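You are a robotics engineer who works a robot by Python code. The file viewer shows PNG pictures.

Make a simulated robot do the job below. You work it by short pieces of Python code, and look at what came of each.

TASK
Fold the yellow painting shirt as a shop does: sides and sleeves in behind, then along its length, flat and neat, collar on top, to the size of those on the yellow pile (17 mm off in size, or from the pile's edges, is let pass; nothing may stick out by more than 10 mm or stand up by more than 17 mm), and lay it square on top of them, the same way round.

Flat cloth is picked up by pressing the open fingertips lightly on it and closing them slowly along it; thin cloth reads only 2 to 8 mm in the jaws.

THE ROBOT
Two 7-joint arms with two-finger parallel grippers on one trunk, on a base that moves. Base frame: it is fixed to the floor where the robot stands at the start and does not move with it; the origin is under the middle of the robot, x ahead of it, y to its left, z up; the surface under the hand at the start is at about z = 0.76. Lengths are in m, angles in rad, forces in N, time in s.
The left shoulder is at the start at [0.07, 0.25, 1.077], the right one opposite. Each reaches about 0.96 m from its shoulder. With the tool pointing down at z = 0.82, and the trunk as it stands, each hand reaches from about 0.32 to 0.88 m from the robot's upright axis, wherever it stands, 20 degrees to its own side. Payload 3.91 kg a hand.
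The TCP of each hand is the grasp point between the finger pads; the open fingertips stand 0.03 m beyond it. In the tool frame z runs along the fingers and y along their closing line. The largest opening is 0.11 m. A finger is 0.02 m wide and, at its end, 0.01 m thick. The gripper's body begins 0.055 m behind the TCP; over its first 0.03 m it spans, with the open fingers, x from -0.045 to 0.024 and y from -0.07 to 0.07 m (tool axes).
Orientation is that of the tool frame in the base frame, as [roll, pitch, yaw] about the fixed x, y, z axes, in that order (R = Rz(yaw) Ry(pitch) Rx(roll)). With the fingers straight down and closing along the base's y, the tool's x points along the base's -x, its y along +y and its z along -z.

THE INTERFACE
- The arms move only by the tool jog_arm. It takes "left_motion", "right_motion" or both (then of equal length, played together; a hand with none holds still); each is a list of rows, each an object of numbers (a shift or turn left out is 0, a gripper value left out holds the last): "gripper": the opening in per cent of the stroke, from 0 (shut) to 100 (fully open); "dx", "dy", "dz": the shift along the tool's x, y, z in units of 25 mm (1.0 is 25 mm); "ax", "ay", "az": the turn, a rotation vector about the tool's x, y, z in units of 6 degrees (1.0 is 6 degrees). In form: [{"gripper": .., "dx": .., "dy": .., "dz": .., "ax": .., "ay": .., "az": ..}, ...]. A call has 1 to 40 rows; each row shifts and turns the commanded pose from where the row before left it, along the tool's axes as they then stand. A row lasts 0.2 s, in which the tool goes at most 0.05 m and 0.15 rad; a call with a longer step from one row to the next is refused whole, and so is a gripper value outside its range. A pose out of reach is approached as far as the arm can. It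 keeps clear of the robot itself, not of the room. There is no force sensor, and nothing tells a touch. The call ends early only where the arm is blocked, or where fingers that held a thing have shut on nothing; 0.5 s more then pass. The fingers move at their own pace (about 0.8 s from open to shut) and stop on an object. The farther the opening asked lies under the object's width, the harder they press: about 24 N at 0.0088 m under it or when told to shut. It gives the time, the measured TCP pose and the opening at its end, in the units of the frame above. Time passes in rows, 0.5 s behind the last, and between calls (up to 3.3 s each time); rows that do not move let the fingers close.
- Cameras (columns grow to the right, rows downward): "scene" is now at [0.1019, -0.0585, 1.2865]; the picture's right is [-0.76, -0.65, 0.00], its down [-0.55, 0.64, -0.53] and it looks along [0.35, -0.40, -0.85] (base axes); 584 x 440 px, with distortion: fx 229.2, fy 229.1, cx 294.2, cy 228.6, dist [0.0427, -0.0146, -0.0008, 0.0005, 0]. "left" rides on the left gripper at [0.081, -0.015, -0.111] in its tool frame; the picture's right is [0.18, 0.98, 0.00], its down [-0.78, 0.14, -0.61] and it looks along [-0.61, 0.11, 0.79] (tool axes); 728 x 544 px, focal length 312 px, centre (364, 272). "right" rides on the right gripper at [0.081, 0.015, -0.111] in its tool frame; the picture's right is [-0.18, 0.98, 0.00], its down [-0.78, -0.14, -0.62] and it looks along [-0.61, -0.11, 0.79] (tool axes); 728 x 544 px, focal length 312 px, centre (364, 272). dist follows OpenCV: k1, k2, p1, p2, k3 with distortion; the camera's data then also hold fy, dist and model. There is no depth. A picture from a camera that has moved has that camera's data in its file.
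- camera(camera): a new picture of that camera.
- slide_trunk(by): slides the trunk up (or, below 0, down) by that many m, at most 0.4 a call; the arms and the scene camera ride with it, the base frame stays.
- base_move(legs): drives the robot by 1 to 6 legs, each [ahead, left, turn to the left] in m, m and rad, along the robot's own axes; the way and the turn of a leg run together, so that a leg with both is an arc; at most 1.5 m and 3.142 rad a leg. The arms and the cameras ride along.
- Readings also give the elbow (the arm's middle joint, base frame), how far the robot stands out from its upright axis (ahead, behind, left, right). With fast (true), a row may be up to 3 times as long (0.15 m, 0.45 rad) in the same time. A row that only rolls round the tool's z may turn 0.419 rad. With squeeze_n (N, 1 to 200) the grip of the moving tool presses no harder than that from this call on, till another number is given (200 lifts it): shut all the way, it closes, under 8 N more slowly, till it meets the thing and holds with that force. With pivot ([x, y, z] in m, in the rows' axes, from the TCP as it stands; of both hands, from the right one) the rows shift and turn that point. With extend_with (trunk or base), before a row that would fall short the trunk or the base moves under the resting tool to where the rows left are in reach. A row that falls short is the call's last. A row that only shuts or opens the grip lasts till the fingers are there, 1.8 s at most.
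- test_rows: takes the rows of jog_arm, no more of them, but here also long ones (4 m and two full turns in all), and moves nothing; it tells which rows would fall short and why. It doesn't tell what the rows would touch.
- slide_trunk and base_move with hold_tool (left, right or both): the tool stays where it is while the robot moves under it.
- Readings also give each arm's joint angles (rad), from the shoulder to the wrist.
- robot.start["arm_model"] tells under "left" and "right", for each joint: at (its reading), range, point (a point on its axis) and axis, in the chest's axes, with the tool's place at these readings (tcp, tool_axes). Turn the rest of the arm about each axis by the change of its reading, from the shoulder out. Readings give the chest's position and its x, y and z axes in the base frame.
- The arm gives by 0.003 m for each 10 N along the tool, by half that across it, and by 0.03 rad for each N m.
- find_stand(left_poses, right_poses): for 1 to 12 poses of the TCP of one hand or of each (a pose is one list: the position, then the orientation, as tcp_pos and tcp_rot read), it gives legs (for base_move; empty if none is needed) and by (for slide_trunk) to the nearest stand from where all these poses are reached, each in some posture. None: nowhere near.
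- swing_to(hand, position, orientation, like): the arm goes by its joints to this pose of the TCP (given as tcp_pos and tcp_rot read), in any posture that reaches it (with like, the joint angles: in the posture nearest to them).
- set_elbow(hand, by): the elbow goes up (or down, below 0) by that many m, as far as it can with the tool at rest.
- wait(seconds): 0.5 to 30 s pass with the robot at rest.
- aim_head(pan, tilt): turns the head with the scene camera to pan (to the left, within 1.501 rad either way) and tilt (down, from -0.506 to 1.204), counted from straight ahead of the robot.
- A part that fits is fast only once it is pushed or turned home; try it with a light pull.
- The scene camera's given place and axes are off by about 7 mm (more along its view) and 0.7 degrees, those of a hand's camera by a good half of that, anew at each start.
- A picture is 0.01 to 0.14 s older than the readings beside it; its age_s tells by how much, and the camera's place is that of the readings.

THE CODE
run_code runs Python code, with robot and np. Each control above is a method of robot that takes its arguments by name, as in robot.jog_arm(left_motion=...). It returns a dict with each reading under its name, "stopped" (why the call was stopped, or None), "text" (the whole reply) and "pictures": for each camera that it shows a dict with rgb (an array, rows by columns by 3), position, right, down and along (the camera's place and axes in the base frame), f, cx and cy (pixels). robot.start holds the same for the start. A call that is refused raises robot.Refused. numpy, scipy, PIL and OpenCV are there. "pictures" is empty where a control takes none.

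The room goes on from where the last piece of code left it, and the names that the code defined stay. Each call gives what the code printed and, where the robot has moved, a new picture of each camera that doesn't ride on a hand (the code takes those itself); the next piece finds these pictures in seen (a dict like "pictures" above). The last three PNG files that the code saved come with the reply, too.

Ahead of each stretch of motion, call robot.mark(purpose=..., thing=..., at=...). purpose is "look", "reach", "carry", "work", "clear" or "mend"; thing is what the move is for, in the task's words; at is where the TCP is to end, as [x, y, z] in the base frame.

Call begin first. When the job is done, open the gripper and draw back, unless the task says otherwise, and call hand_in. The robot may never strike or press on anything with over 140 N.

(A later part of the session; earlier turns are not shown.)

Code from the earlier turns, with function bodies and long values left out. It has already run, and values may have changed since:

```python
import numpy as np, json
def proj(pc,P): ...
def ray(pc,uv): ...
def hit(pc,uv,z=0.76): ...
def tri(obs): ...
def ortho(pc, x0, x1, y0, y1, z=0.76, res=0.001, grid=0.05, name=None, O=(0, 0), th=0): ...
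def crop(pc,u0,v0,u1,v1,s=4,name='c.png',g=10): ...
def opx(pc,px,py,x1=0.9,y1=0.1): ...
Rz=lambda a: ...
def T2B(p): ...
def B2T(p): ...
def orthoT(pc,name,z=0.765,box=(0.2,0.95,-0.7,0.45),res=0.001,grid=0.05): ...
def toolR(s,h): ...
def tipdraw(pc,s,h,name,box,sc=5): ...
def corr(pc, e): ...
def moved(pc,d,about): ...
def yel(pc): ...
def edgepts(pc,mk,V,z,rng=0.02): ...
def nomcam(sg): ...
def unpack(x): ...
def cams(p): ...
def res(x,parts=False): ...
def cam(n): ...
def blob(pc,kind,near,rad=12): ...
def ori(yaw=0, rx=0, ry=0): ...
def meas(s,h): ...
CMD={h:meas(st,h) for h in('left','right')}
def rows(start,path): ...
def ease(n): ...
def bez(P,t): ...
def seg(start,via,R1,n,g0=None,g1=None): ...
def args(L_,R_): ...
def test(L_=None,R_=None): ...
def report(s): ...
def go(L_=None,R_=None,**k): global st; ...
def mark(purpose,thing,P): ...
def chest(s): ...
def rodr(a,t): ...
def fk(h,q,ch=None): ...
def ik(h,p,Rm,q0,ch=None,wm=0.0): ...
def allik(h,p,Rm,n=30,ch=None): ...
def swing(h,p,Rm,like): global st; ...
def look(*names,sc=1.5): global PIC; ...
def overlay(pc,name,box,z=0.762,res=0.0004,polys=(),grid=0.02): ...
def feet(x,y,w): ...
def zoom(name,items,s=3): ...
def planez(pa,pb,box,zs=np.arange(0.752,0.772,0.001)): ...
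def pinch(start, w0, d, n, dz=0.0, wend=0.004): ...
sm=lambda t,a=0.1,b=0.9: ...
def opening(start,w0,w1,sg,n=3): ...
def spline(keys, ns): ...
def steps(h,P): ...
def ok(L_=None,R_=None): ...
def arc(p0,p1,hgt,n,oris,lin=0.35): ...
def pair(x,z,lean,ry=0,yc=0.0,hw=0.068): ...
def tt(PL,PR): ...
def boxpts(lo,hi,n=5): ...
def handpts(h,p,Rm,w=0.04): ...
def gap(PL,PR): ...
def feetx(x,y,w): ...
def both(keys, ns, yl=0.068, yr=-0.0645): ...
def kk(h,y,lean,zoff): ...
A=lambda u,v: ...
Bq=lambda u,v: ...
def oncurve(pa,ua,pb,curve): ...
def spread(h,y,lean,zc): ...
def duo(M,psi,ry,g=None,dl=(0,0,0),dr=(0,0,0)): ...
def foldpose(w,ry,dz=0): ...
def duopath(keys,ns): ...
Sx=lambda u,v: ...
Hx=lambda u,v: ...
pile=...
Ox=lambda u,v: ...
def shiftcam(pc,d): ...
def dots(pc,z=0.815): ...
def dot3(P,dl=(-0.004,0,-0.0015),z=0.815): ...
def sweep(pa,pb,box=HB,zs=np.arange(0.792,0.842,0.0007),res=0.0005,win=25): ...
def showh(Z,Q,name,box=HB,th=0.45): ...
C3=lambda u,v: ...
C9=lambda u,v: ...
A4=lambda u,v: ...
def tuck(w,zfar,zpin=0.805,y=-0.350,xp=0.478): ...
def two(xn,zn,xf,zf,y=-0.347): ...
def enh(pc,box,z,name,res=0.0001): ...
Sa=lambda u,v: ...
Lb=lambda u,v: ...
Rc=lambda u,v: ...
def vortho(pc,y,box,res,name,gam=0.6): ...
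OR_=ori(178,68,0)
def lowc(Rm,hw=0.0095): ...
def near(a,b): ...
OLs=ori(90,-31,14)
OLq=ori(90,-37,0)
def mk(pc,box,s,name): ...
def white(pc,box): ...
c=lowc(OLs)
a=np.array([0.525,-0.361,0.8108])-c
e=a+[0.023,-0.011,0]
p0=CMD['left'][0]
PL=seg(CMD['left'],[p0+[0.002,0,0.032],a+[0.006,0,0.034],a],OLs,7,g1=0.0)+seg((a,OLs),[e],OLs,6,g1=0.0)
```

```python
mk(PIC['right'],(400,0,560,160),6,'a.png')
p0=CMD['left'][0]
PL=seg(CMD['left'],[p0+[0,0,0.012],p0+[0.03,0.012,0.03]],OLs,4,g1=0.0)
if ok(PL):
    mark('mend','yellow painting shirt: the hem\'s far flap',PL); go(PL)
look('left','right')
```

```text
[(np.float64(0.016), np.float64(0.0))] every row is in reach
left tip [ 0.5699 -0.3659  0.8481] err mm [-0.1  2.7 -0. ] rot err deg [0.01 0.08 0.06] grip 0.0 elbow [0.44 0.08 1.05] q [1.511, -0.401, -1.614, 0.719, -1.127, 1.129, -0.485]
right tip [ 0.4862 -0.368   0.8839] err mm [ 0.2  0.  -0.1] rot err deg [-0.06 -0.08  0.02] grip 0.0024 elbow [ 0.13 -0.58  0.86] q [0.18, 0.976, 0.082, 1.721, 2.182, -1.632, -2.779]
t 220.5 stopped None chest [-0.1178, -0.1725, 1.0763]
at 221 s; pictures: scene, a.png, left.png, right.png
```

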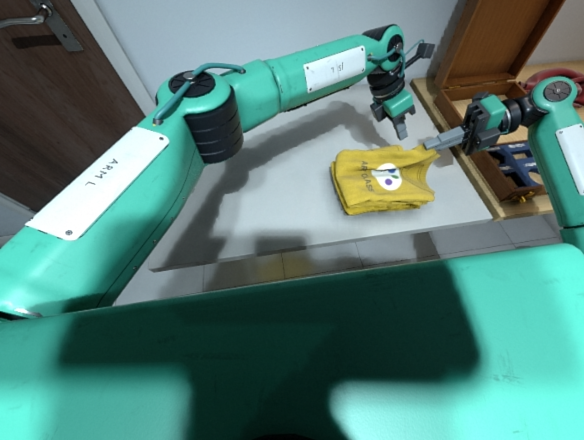

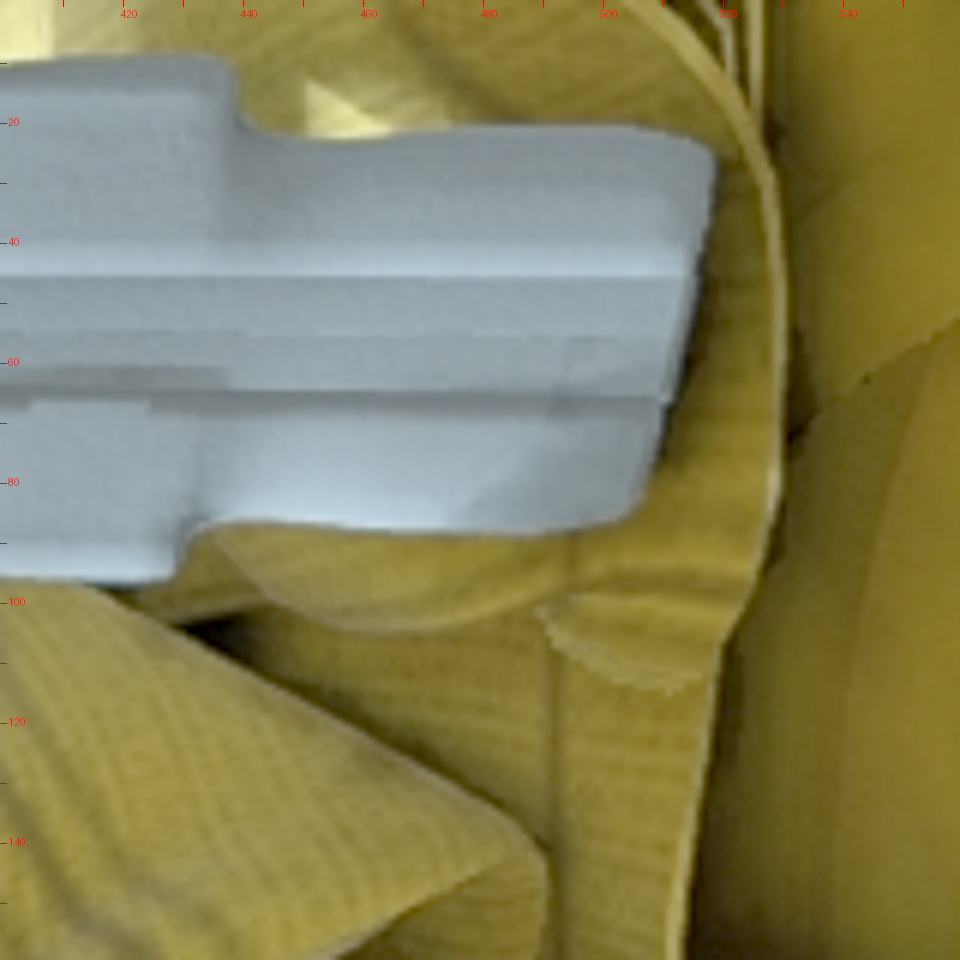

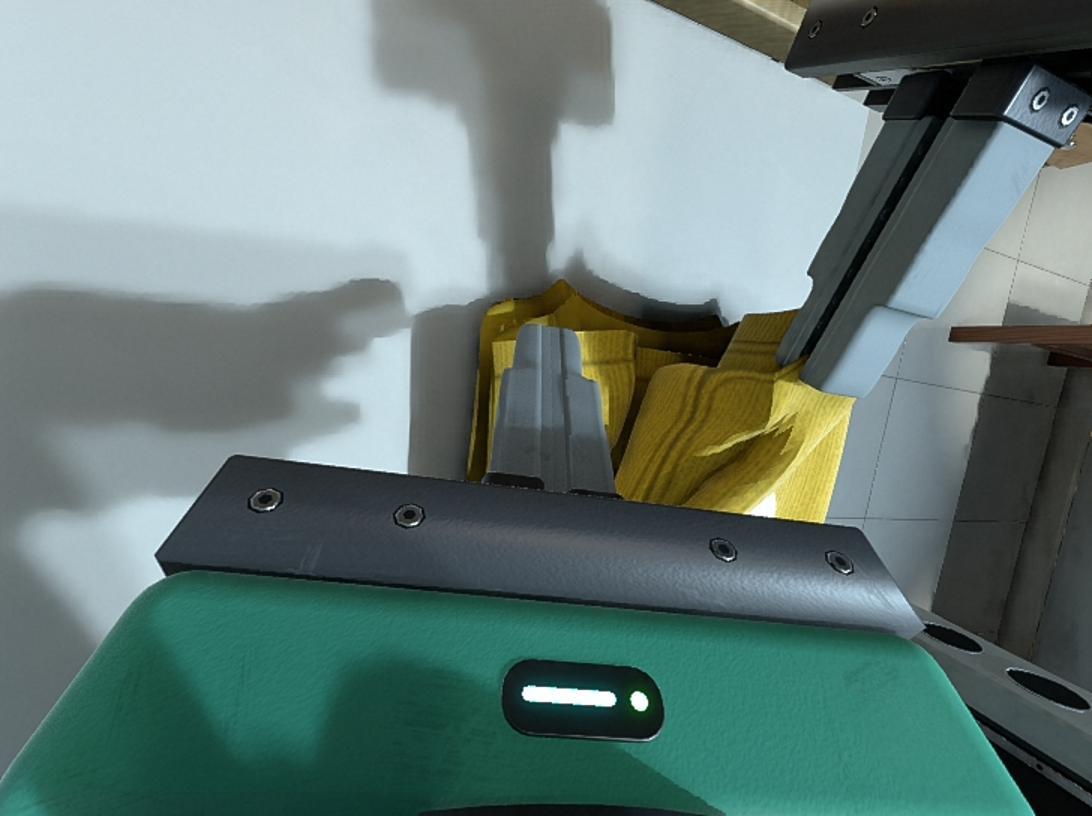

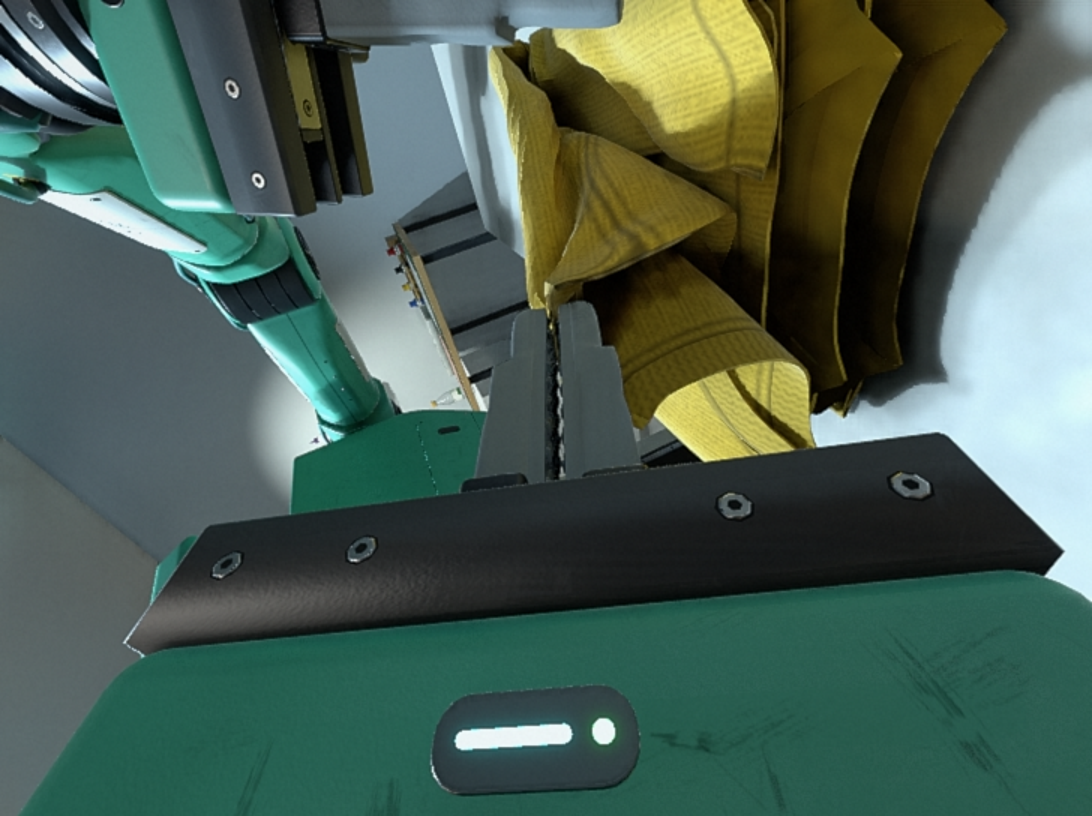

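```python
overlay(PIC['left'],'o.png',(0.47,0.59,-0.41,-0.29),z=0.812,res=0.00013,polys=pile,grid=0.01)
vortho(PIC['right'],-0.375,(0.47,0.57,0.795,0.875),0.0001,'v.png',gam=0.7)
mk(PIC['right'],(340,0,540,160),5,'a.png')
```

```text
at 221 s; pictures: o.png, v.png, a.png
```

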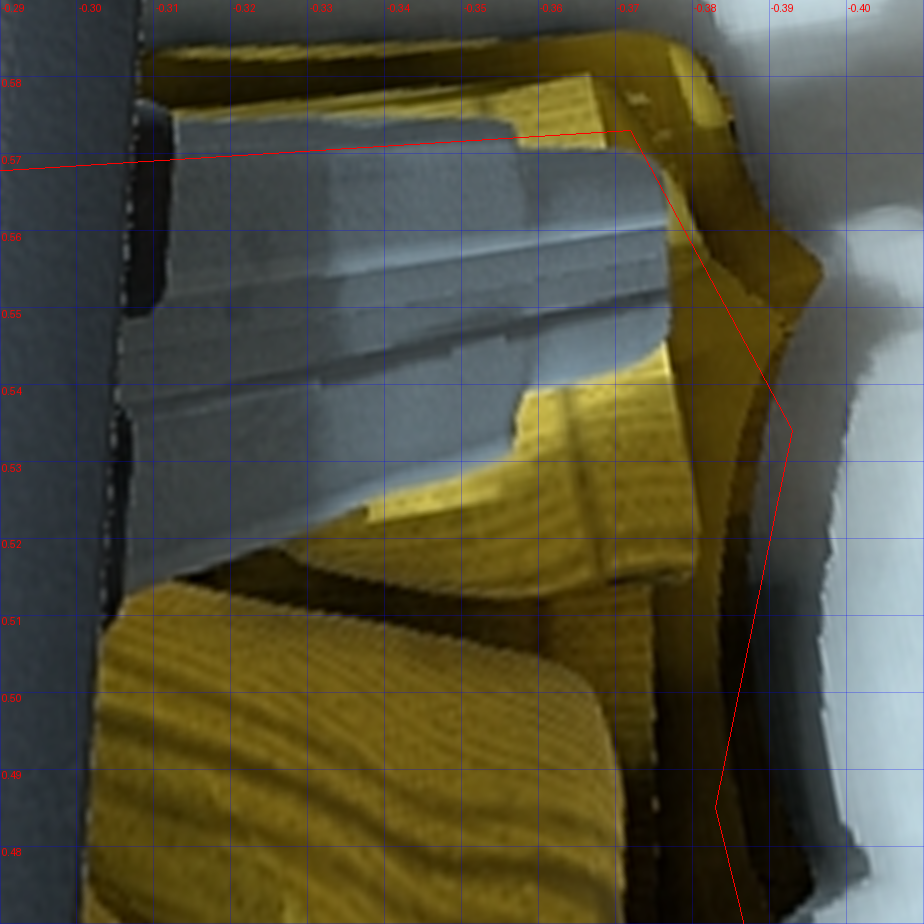

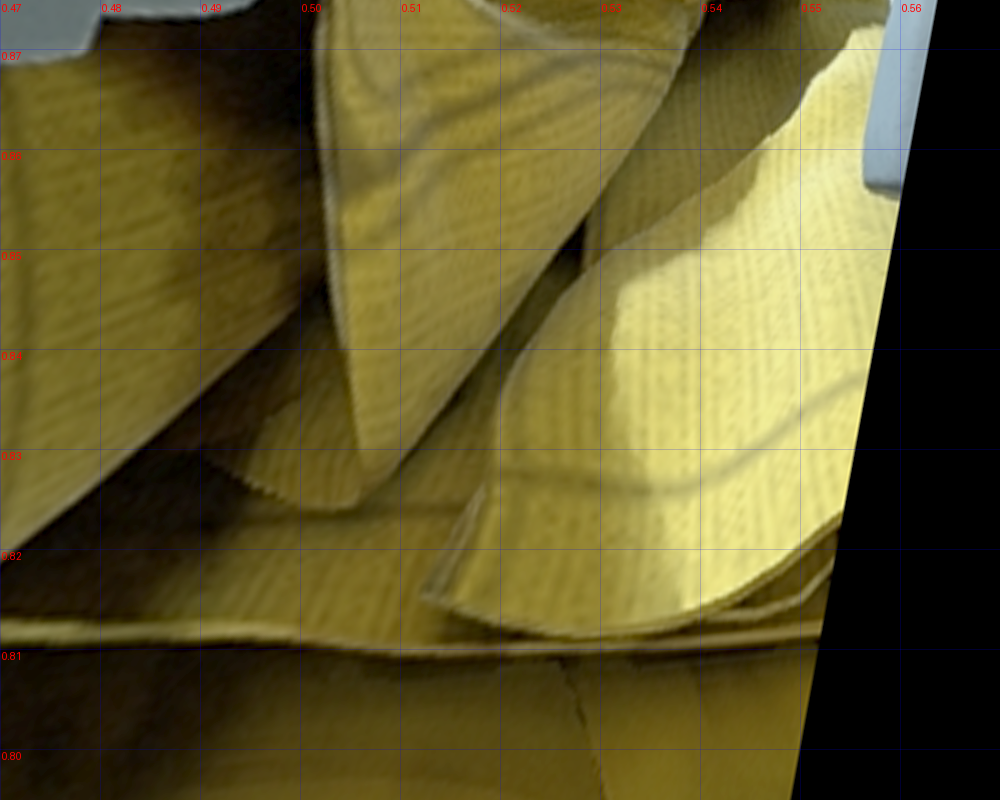

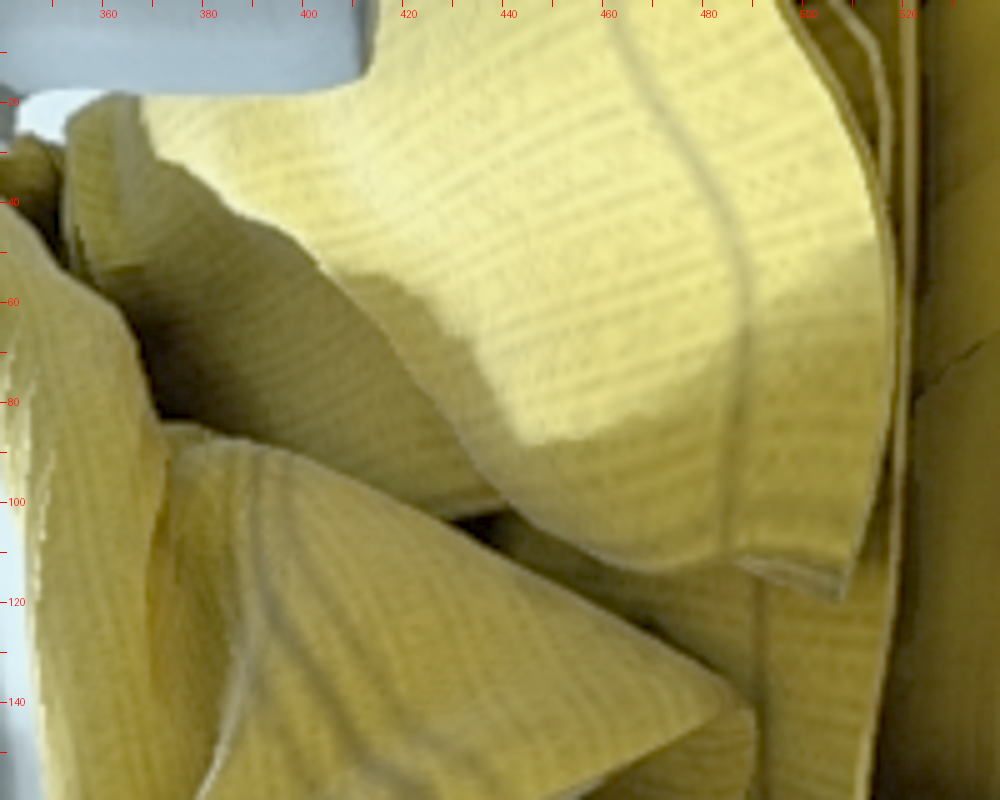

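```python
c=lowc(OLq); c[0]=0
a=np.array([0.5215,-0.3725,0.8098])-c
PL=seg(CMD['left'],[(0.54,-0.376,0.845),a+[0.001,0,0.02],a],OLq,7,g1=0.023)
PR=seg(CMD['right'],[(0.481,-0.373,0.876)],OR_,3,g1=0.0); PR+=[PR[-1]]*4
print(a,[near(p,q)[0] for p,q in zip(PL,PR)])
if ok(PL,PR):
    mark('mend','yellow painting shirt: corner of the hem\'s far flap',PL); go(PL,PR)
look('left','right')
overlay(PIC['left'],'o.png',(0.48,0.59,-0.41,-0.31),z=0.812,res=0.00012,polys=pile,grid=0.01)
```

```text
[ 0.5215 -0.3805  0.8158] [0.048, 0.039, 0.029, 0.021, 0.016, 0.016, 0.012]
[(np.float64(0.013), np.float64(0.049)), (np.float64(0.004), np.float64(0.0))] every row is in reach
left tip [ 0.5199 -0.3792  0.8156] err mm [-1.6  1.3 -0.2] rot err deg [ 0.04  0.07 -0.22] grip 0.0231 elbow [0.45 0.11 1.06] q [1.552, -0.298, -1.784, 1.147, -1.396, 0.733, -0.176]
right tip [ 0.4809 -0.3735  0.8757] err mm [-0.1 -0.5 -0.3] rot err deg [-0.06 -0.08  0.02] grip 0.0024 elbow [ 0.12 -0.58  0.86] q [0.147, 0.974, 0.101, 1.716, 2.18, -1.639, -2.801]
t 222.4 stopped None chest [-0.1179, -0.1723, 1.0763]
at 222 s; pictures: scene, left.png, right.png, o.png
```

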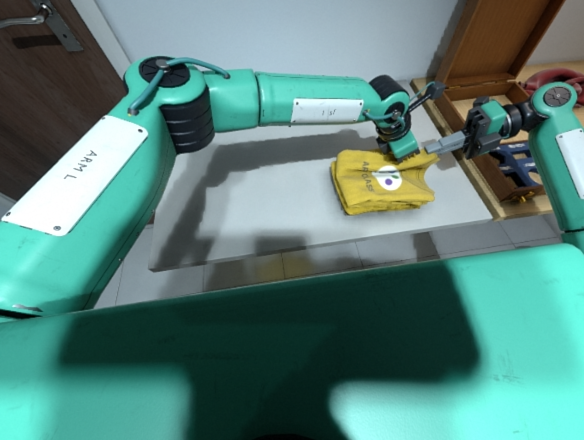

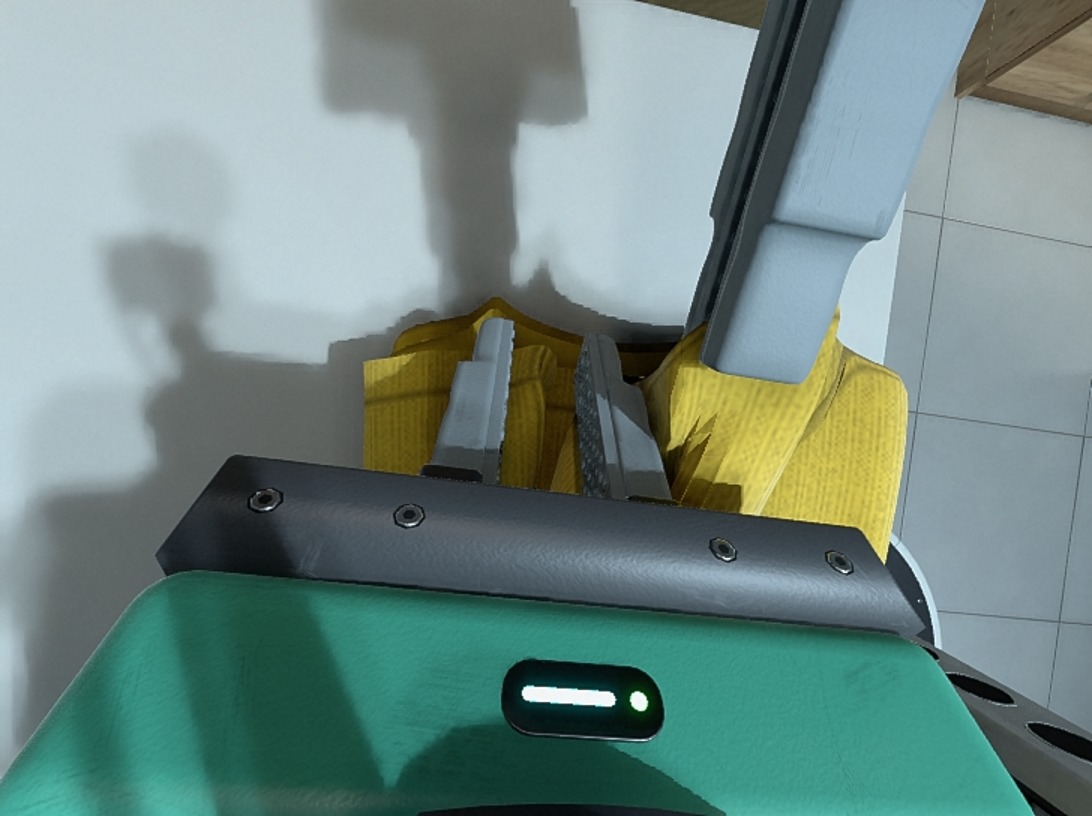

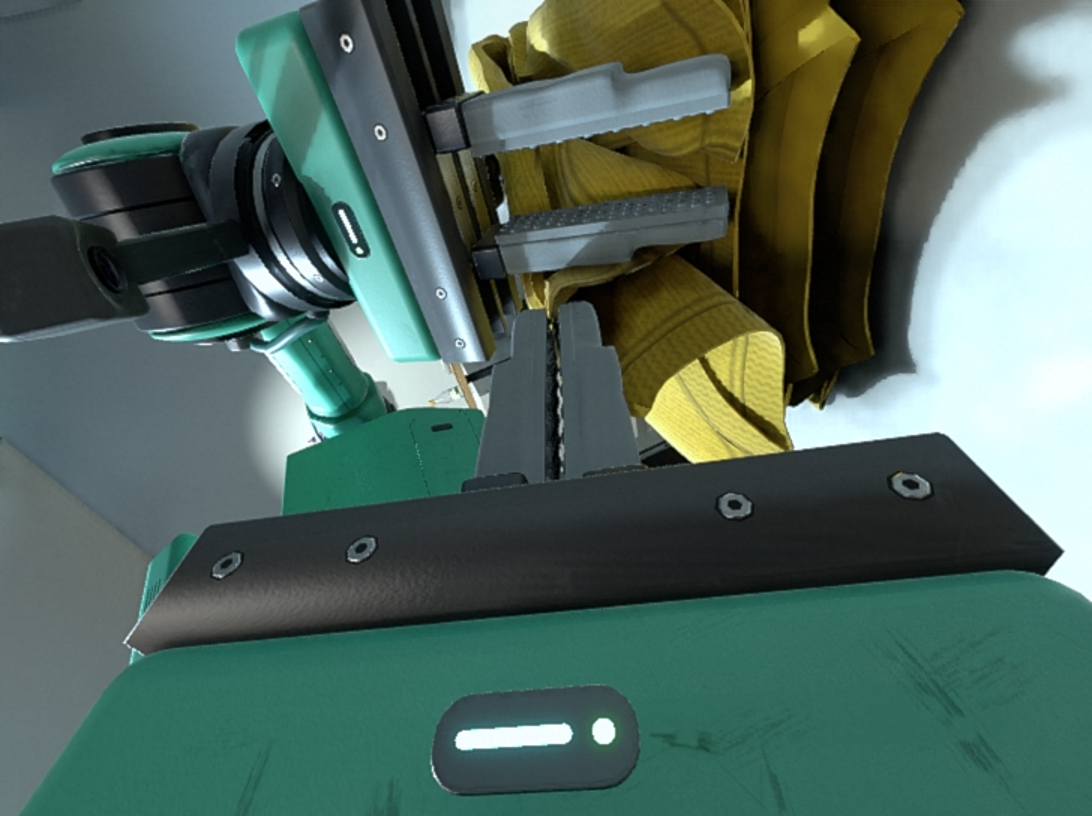

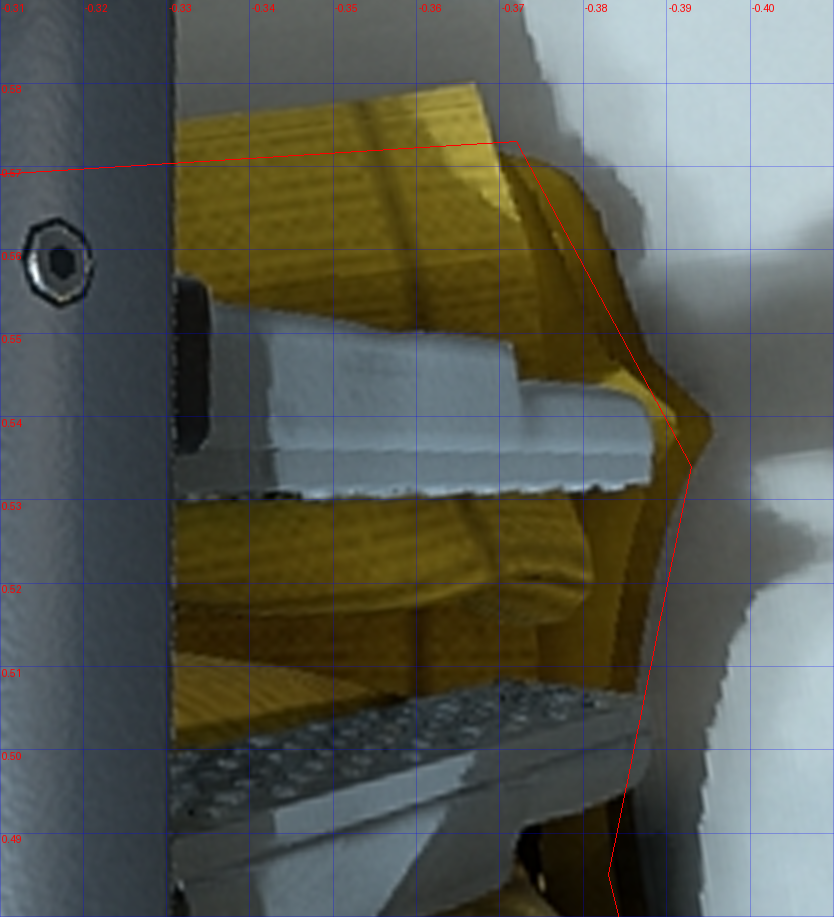

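```python
PL=pinch(CMD['left'],0.023,np.array([0.5,0,0.]),5,dz=-0.001)[1:-1]
q=PL[-1][0]
PL+=seg((q,OLq),[q+[0.004,-0.002,0.010],(0.544,-0.3885,0.825)],OLq,5,g1=0.0)
print([near(p,CMD['right'])[0] for p in PL])
if ok(PL):
    mark('mend','yellow painting shirt: pull the dart out of the hem\'s far flap',PL); go(PL)
look('left','right')
overlay(PIC['left'],'o.png',(0.48,0.60,-0.41,-0.31),z=0.812,res=0.00013,polys=pile,grid=0.01)
```

```text
[0.012, 0.012, 0.012, 0.012, 0.012, 0.012, 0.012, 0.013, 0.014, 0.015, 0.015, 0.014]
[(np.float64(0.006), np.float64(0.0))] every row is in reach
left tip [ 0.5433 -0.387   0.8252] err mm [-0.7  1.5  0.2] rot err deg [0.27 0.17 0.05] grip 0.0021 elbow [0.45 0.1  1.06] q [1.538, -0.33, -1.744, 1.035, -1.351, 0.787, -0.272]
right tip [ 0.4809 -0.3736  0.8757] err mm [-0.1 -0.6 -0.3] rot err deg [-0.06 -0.08  0.02] grip 0.0024 elbow [ 0.12 -0.58  0.86] q [0.147, 0.974, 0.103, 1.716, 2.18, -1.639, -2.801]
t 225.6 stopped None chest [-0.1179, -0.1725, 1.0763]
at 226 s; pictures: scene, left.png, right.png, o.png
```

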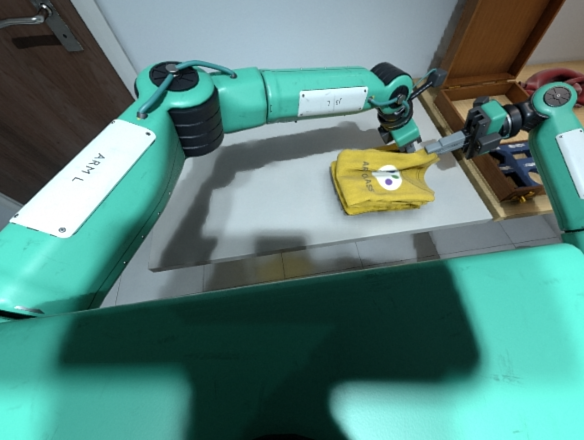

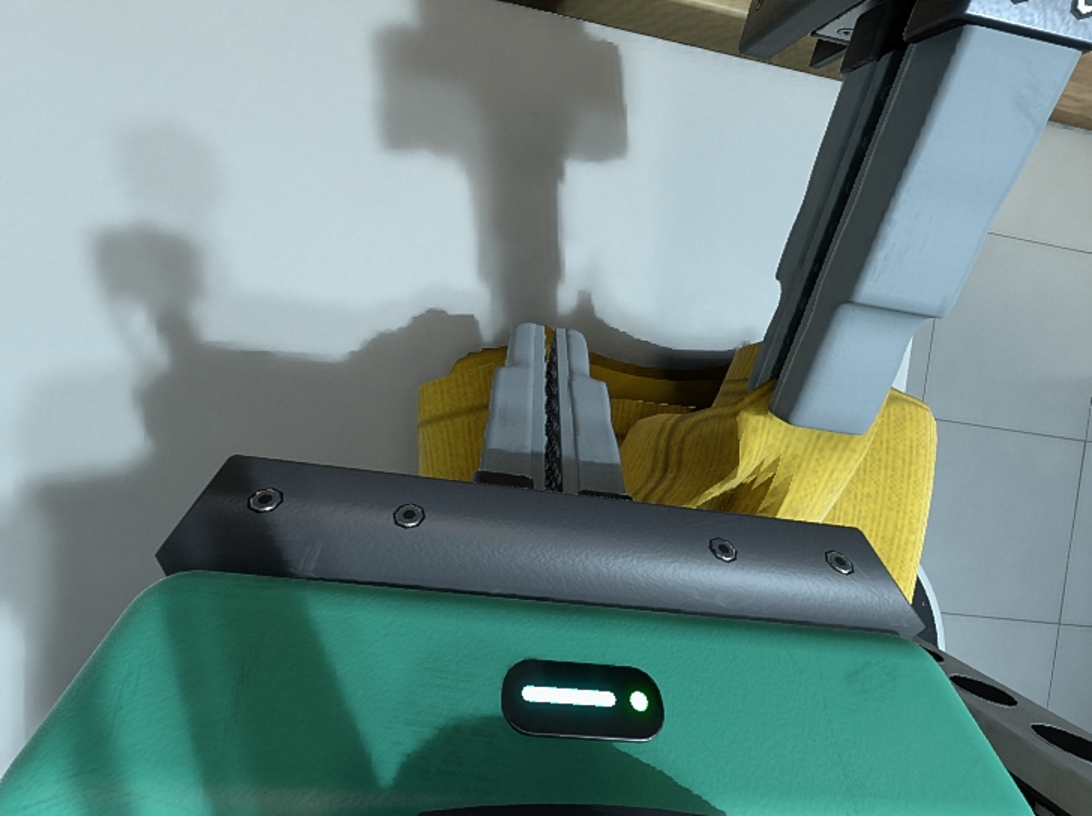

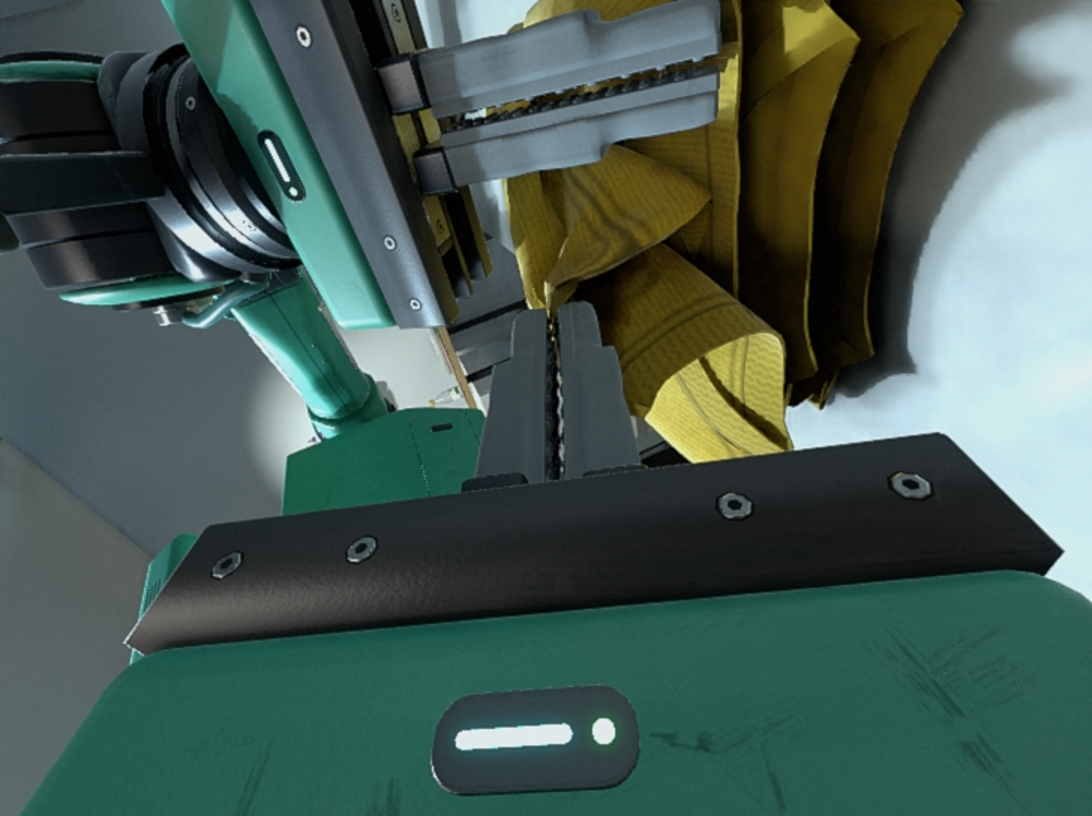

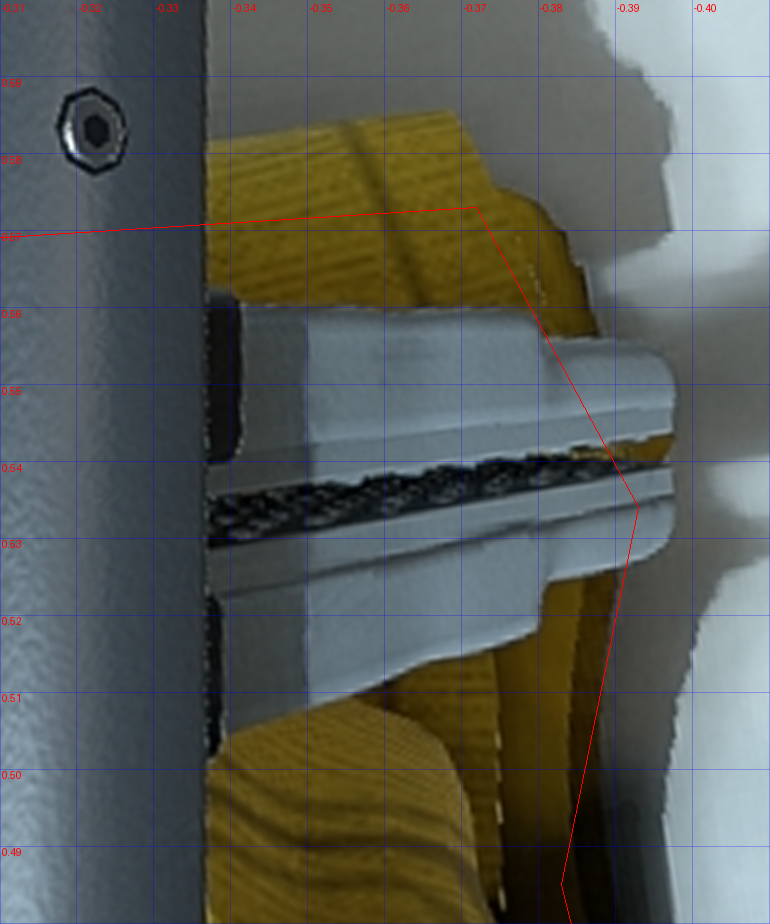

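```python
q=np.array([0.542,-0.3885,0.816])
PL=[(q+[0.001,0,0.004],OLq,0.0),(q,OLq,0.0),(q+[-0.002,0,0],OLq,0.008),(q+[-0.004,0,0.001],OLq,0.014),(q+[-0.004,0,0.005],OLq,0.014)]
OLt=ori(90,-33,8)
PL+=seg((PL[-1][0],OLq),[(0.539,-0.383,0.838),(0.556,-0.362,0.842)],OLt,5,g1=0.014)
print([near(p,CMD['right'])[0] for p in PL])
if ok(PL):
    mark('mend','yellow painting shirt: set the hem\'s far flap down',PL); go(PL)
look('left','right')
overlay(PIC['left'],'o.png',(0.47,0.60,-0.41,-0.29),z=0.81,res=0.00014,polys=pile,grid=0.01)
```

```text
[0.01, 0.006, 0.006, 0.008, 0.011, 0.017, 0.025, 0.035, 0.041, 0.046]
[(np.float64(0.01), np.float64(0.04))] every row is in reach
left tip [ 0.555  -0.361   0.8421] err mm [-1.   1.   0.1] rot err deg [ 0.15  0.04 -0.02] grip 0.0136 elbow [0.45 0.11 1.06] q [1.534, -0.314, -1.667, 0.953, -1.223, 0.974, -0.365]
right tip [ 0.4809 -0.3737  0.8757] err mm [-0.1 -0.7 -0.3] rot err deg [-0.06 -0.08  0.02] grip 0.0024 elbow [ 0.12 -0.58  0.86] q [0.147, 0.974, 0.103, 1.716, 2.18, -1.639, -2.801]
t 228.1 stopped None chest [-0.1179, -0.1725, 1.0762]
at 228 s; pictures: scene, left.png, right.png, o.png
```

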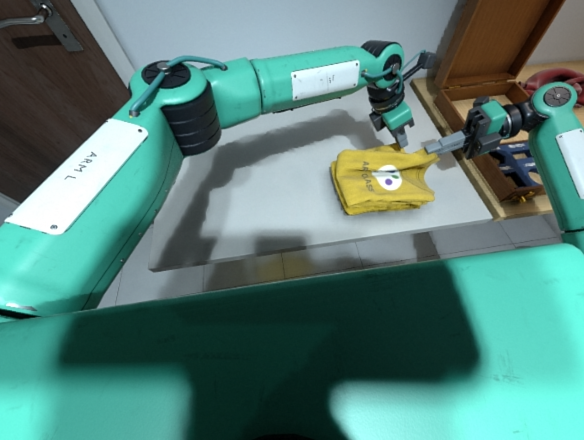

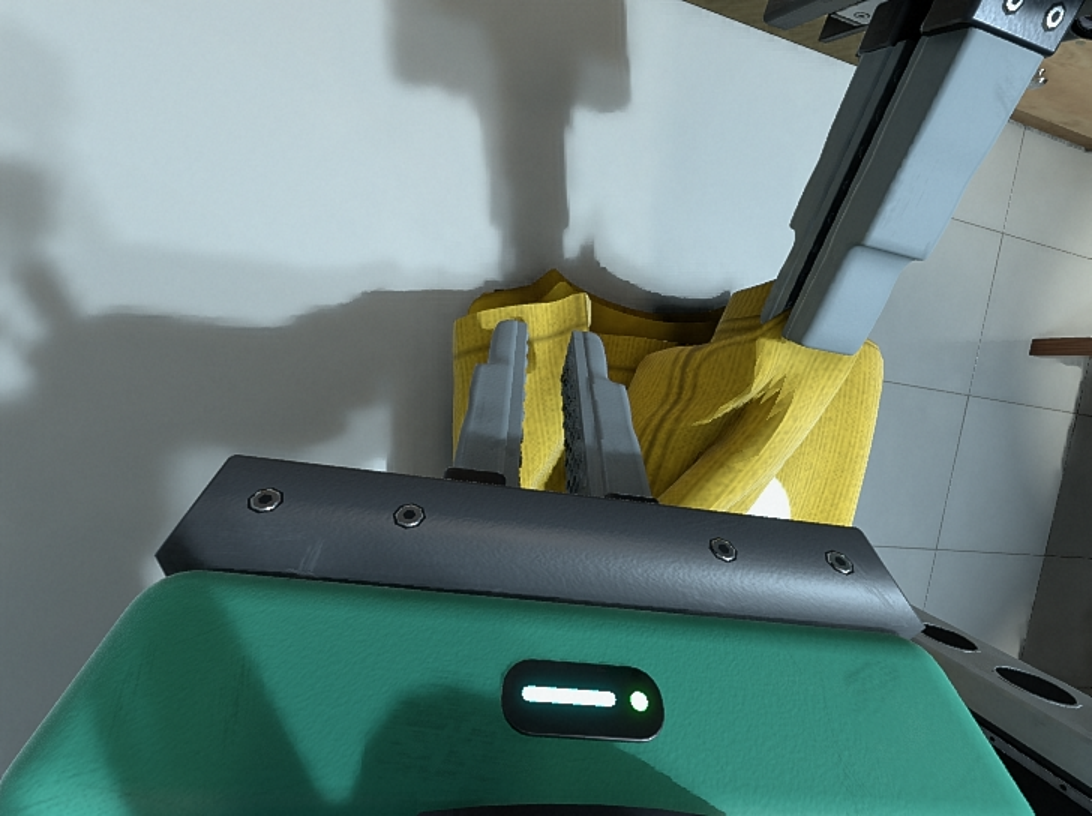

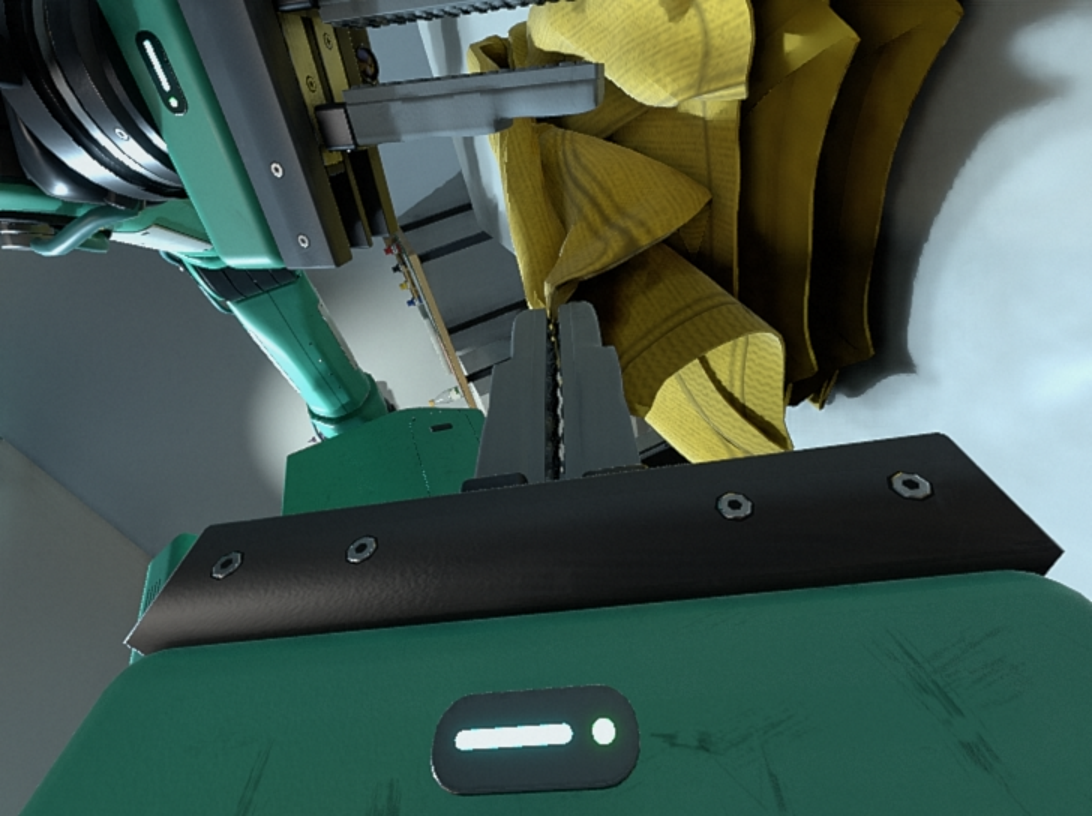

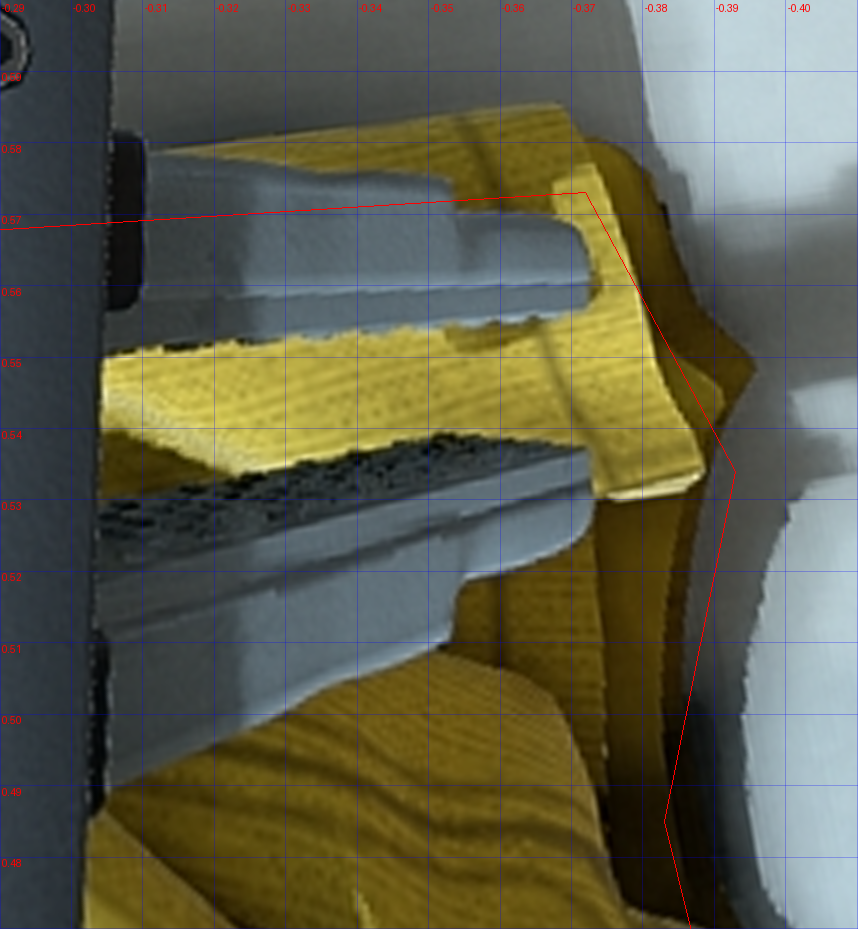

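```python
mk(PIC['left'],(295,180,455,335),6,'a.png'); mk(PIC['right'],(300,0,520,130),5,'b.png')
vortho(PIC['right'],-0.335,(0.49,0.57,0.79,0.86),0.0001,'v.png',gam=0.7)
```

```text
at 228 s; pictures: a.png, b.png, v.png
```

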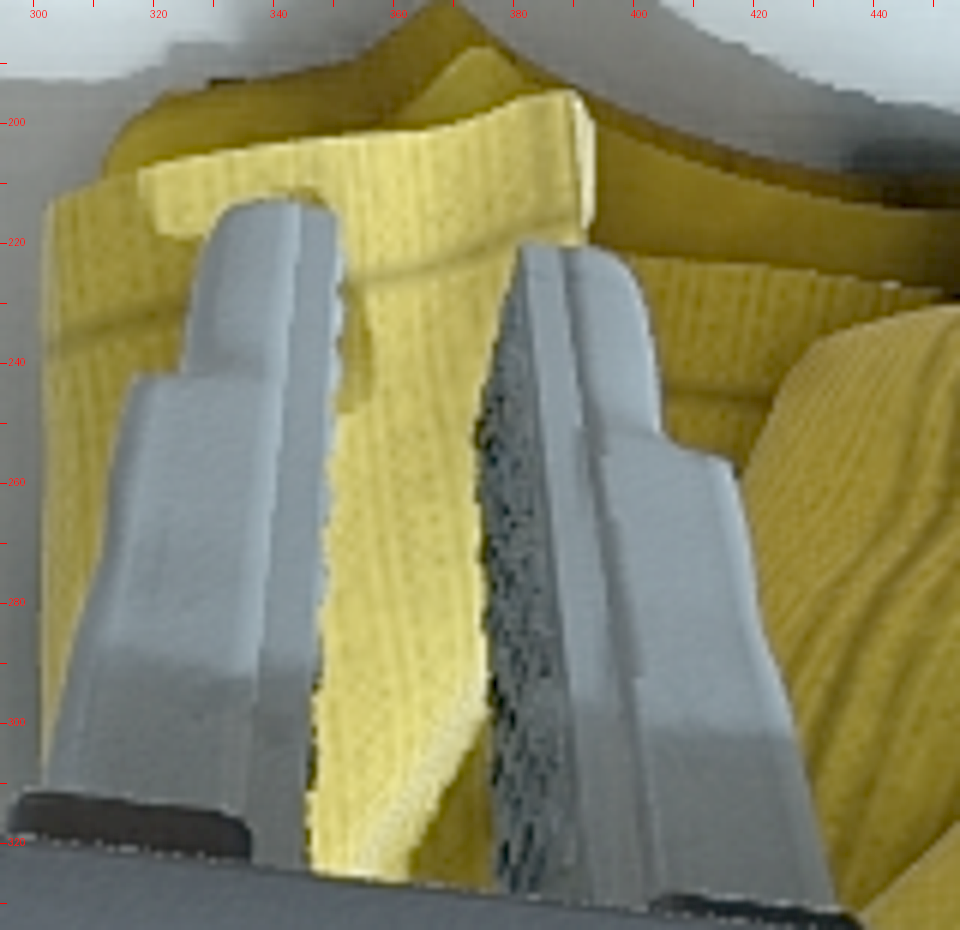

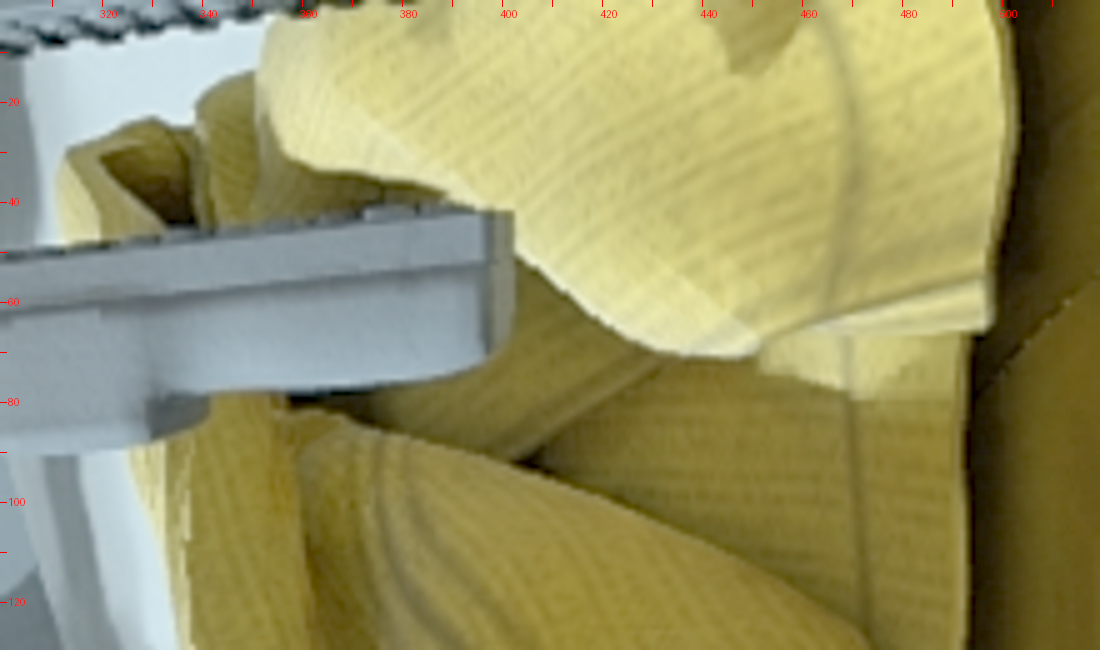

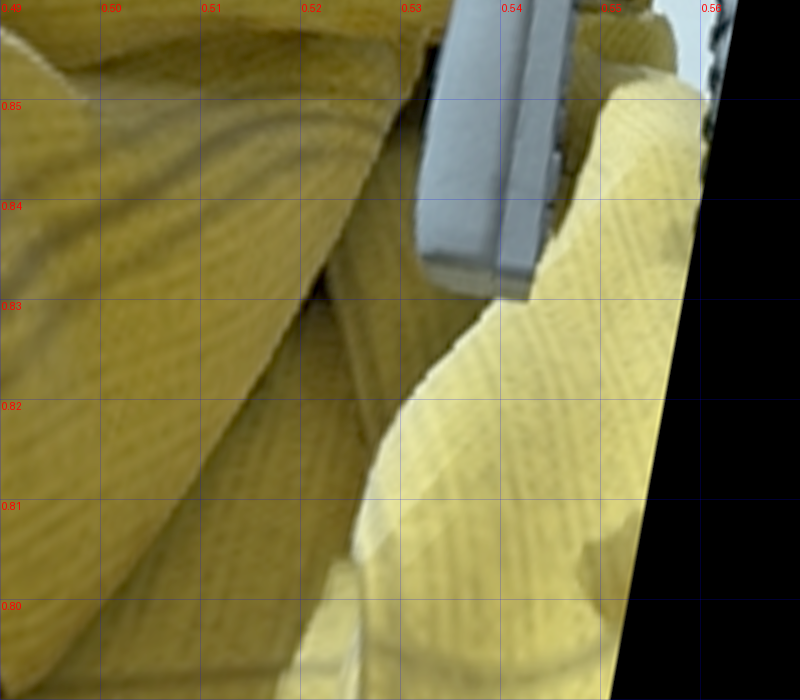

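```python
c=lowc(OLs); a=np.array([0.551,-0.339,0.8053])-c; e=a+[-0.014,0.002,0]
PL=seg(CMD['left'],[a+[0.002,0,0.02],a],OLs,5,g1=0.0)+[(a,OLs,0.0)]+seg((a,OLs),[e],OLs,5,g1=0.0)
PL+=[(e,OLs,0.0)]+seg((e,OLs),[e+[0,0,0.018],e+[0.045,-0.004,0.04]],OLt,6,g1=0.0)
print([near(p,CMD['right'])[0] for p in PL])
if ok(PL):
    mark('mend','yellow painting shirt: ease the hem\'s far side inward',PL); go(PL)
look('left','right')
overlay(PIC['left'],'o.png',(0.47,0.60,-0.41,-0.27),z=0.81,res=0.00015,polys=pile,grid=0.01)
```

```text
[0.045, 0.045, 0.046, 0.043, 0.041, 0.041, 0.041, 0.041, 0.041, 0.042, 0.041, 0.041, 0.043, 0.041, 0.042, 0.048, 0.057, 0.065]
[(np.float64(0.014), np.float64(0.028))] every row is in reach
left tip [ 0.5734 -0.3487  0.853 ] err mm [-0.7  0.8  0.4] rot err deg [ 0.15  0.04 -0.13] grip 0.0 elbow [0.46 0.12 1.06] q [1.541, -0.295, -1.642, 0.929, -1.21, 1.011, -0.408]
right tip [ 0.4809 -0.3737  0.8757] err mm [-0.1 -0.7 -0.3] rot err deg [-0.06 -0.08  0.02] grip 0.0024 elbow [ 0.12 -0.58  0.86] q [0.147, 0.974, 0.103, 1.716, 2.182, -1.639, -2.801]
t 232.0 stopped None chest [-0.1179, -0.1725, 1.0762]
at 232 s; pictures: scene, left.png, right.png, o.png
```

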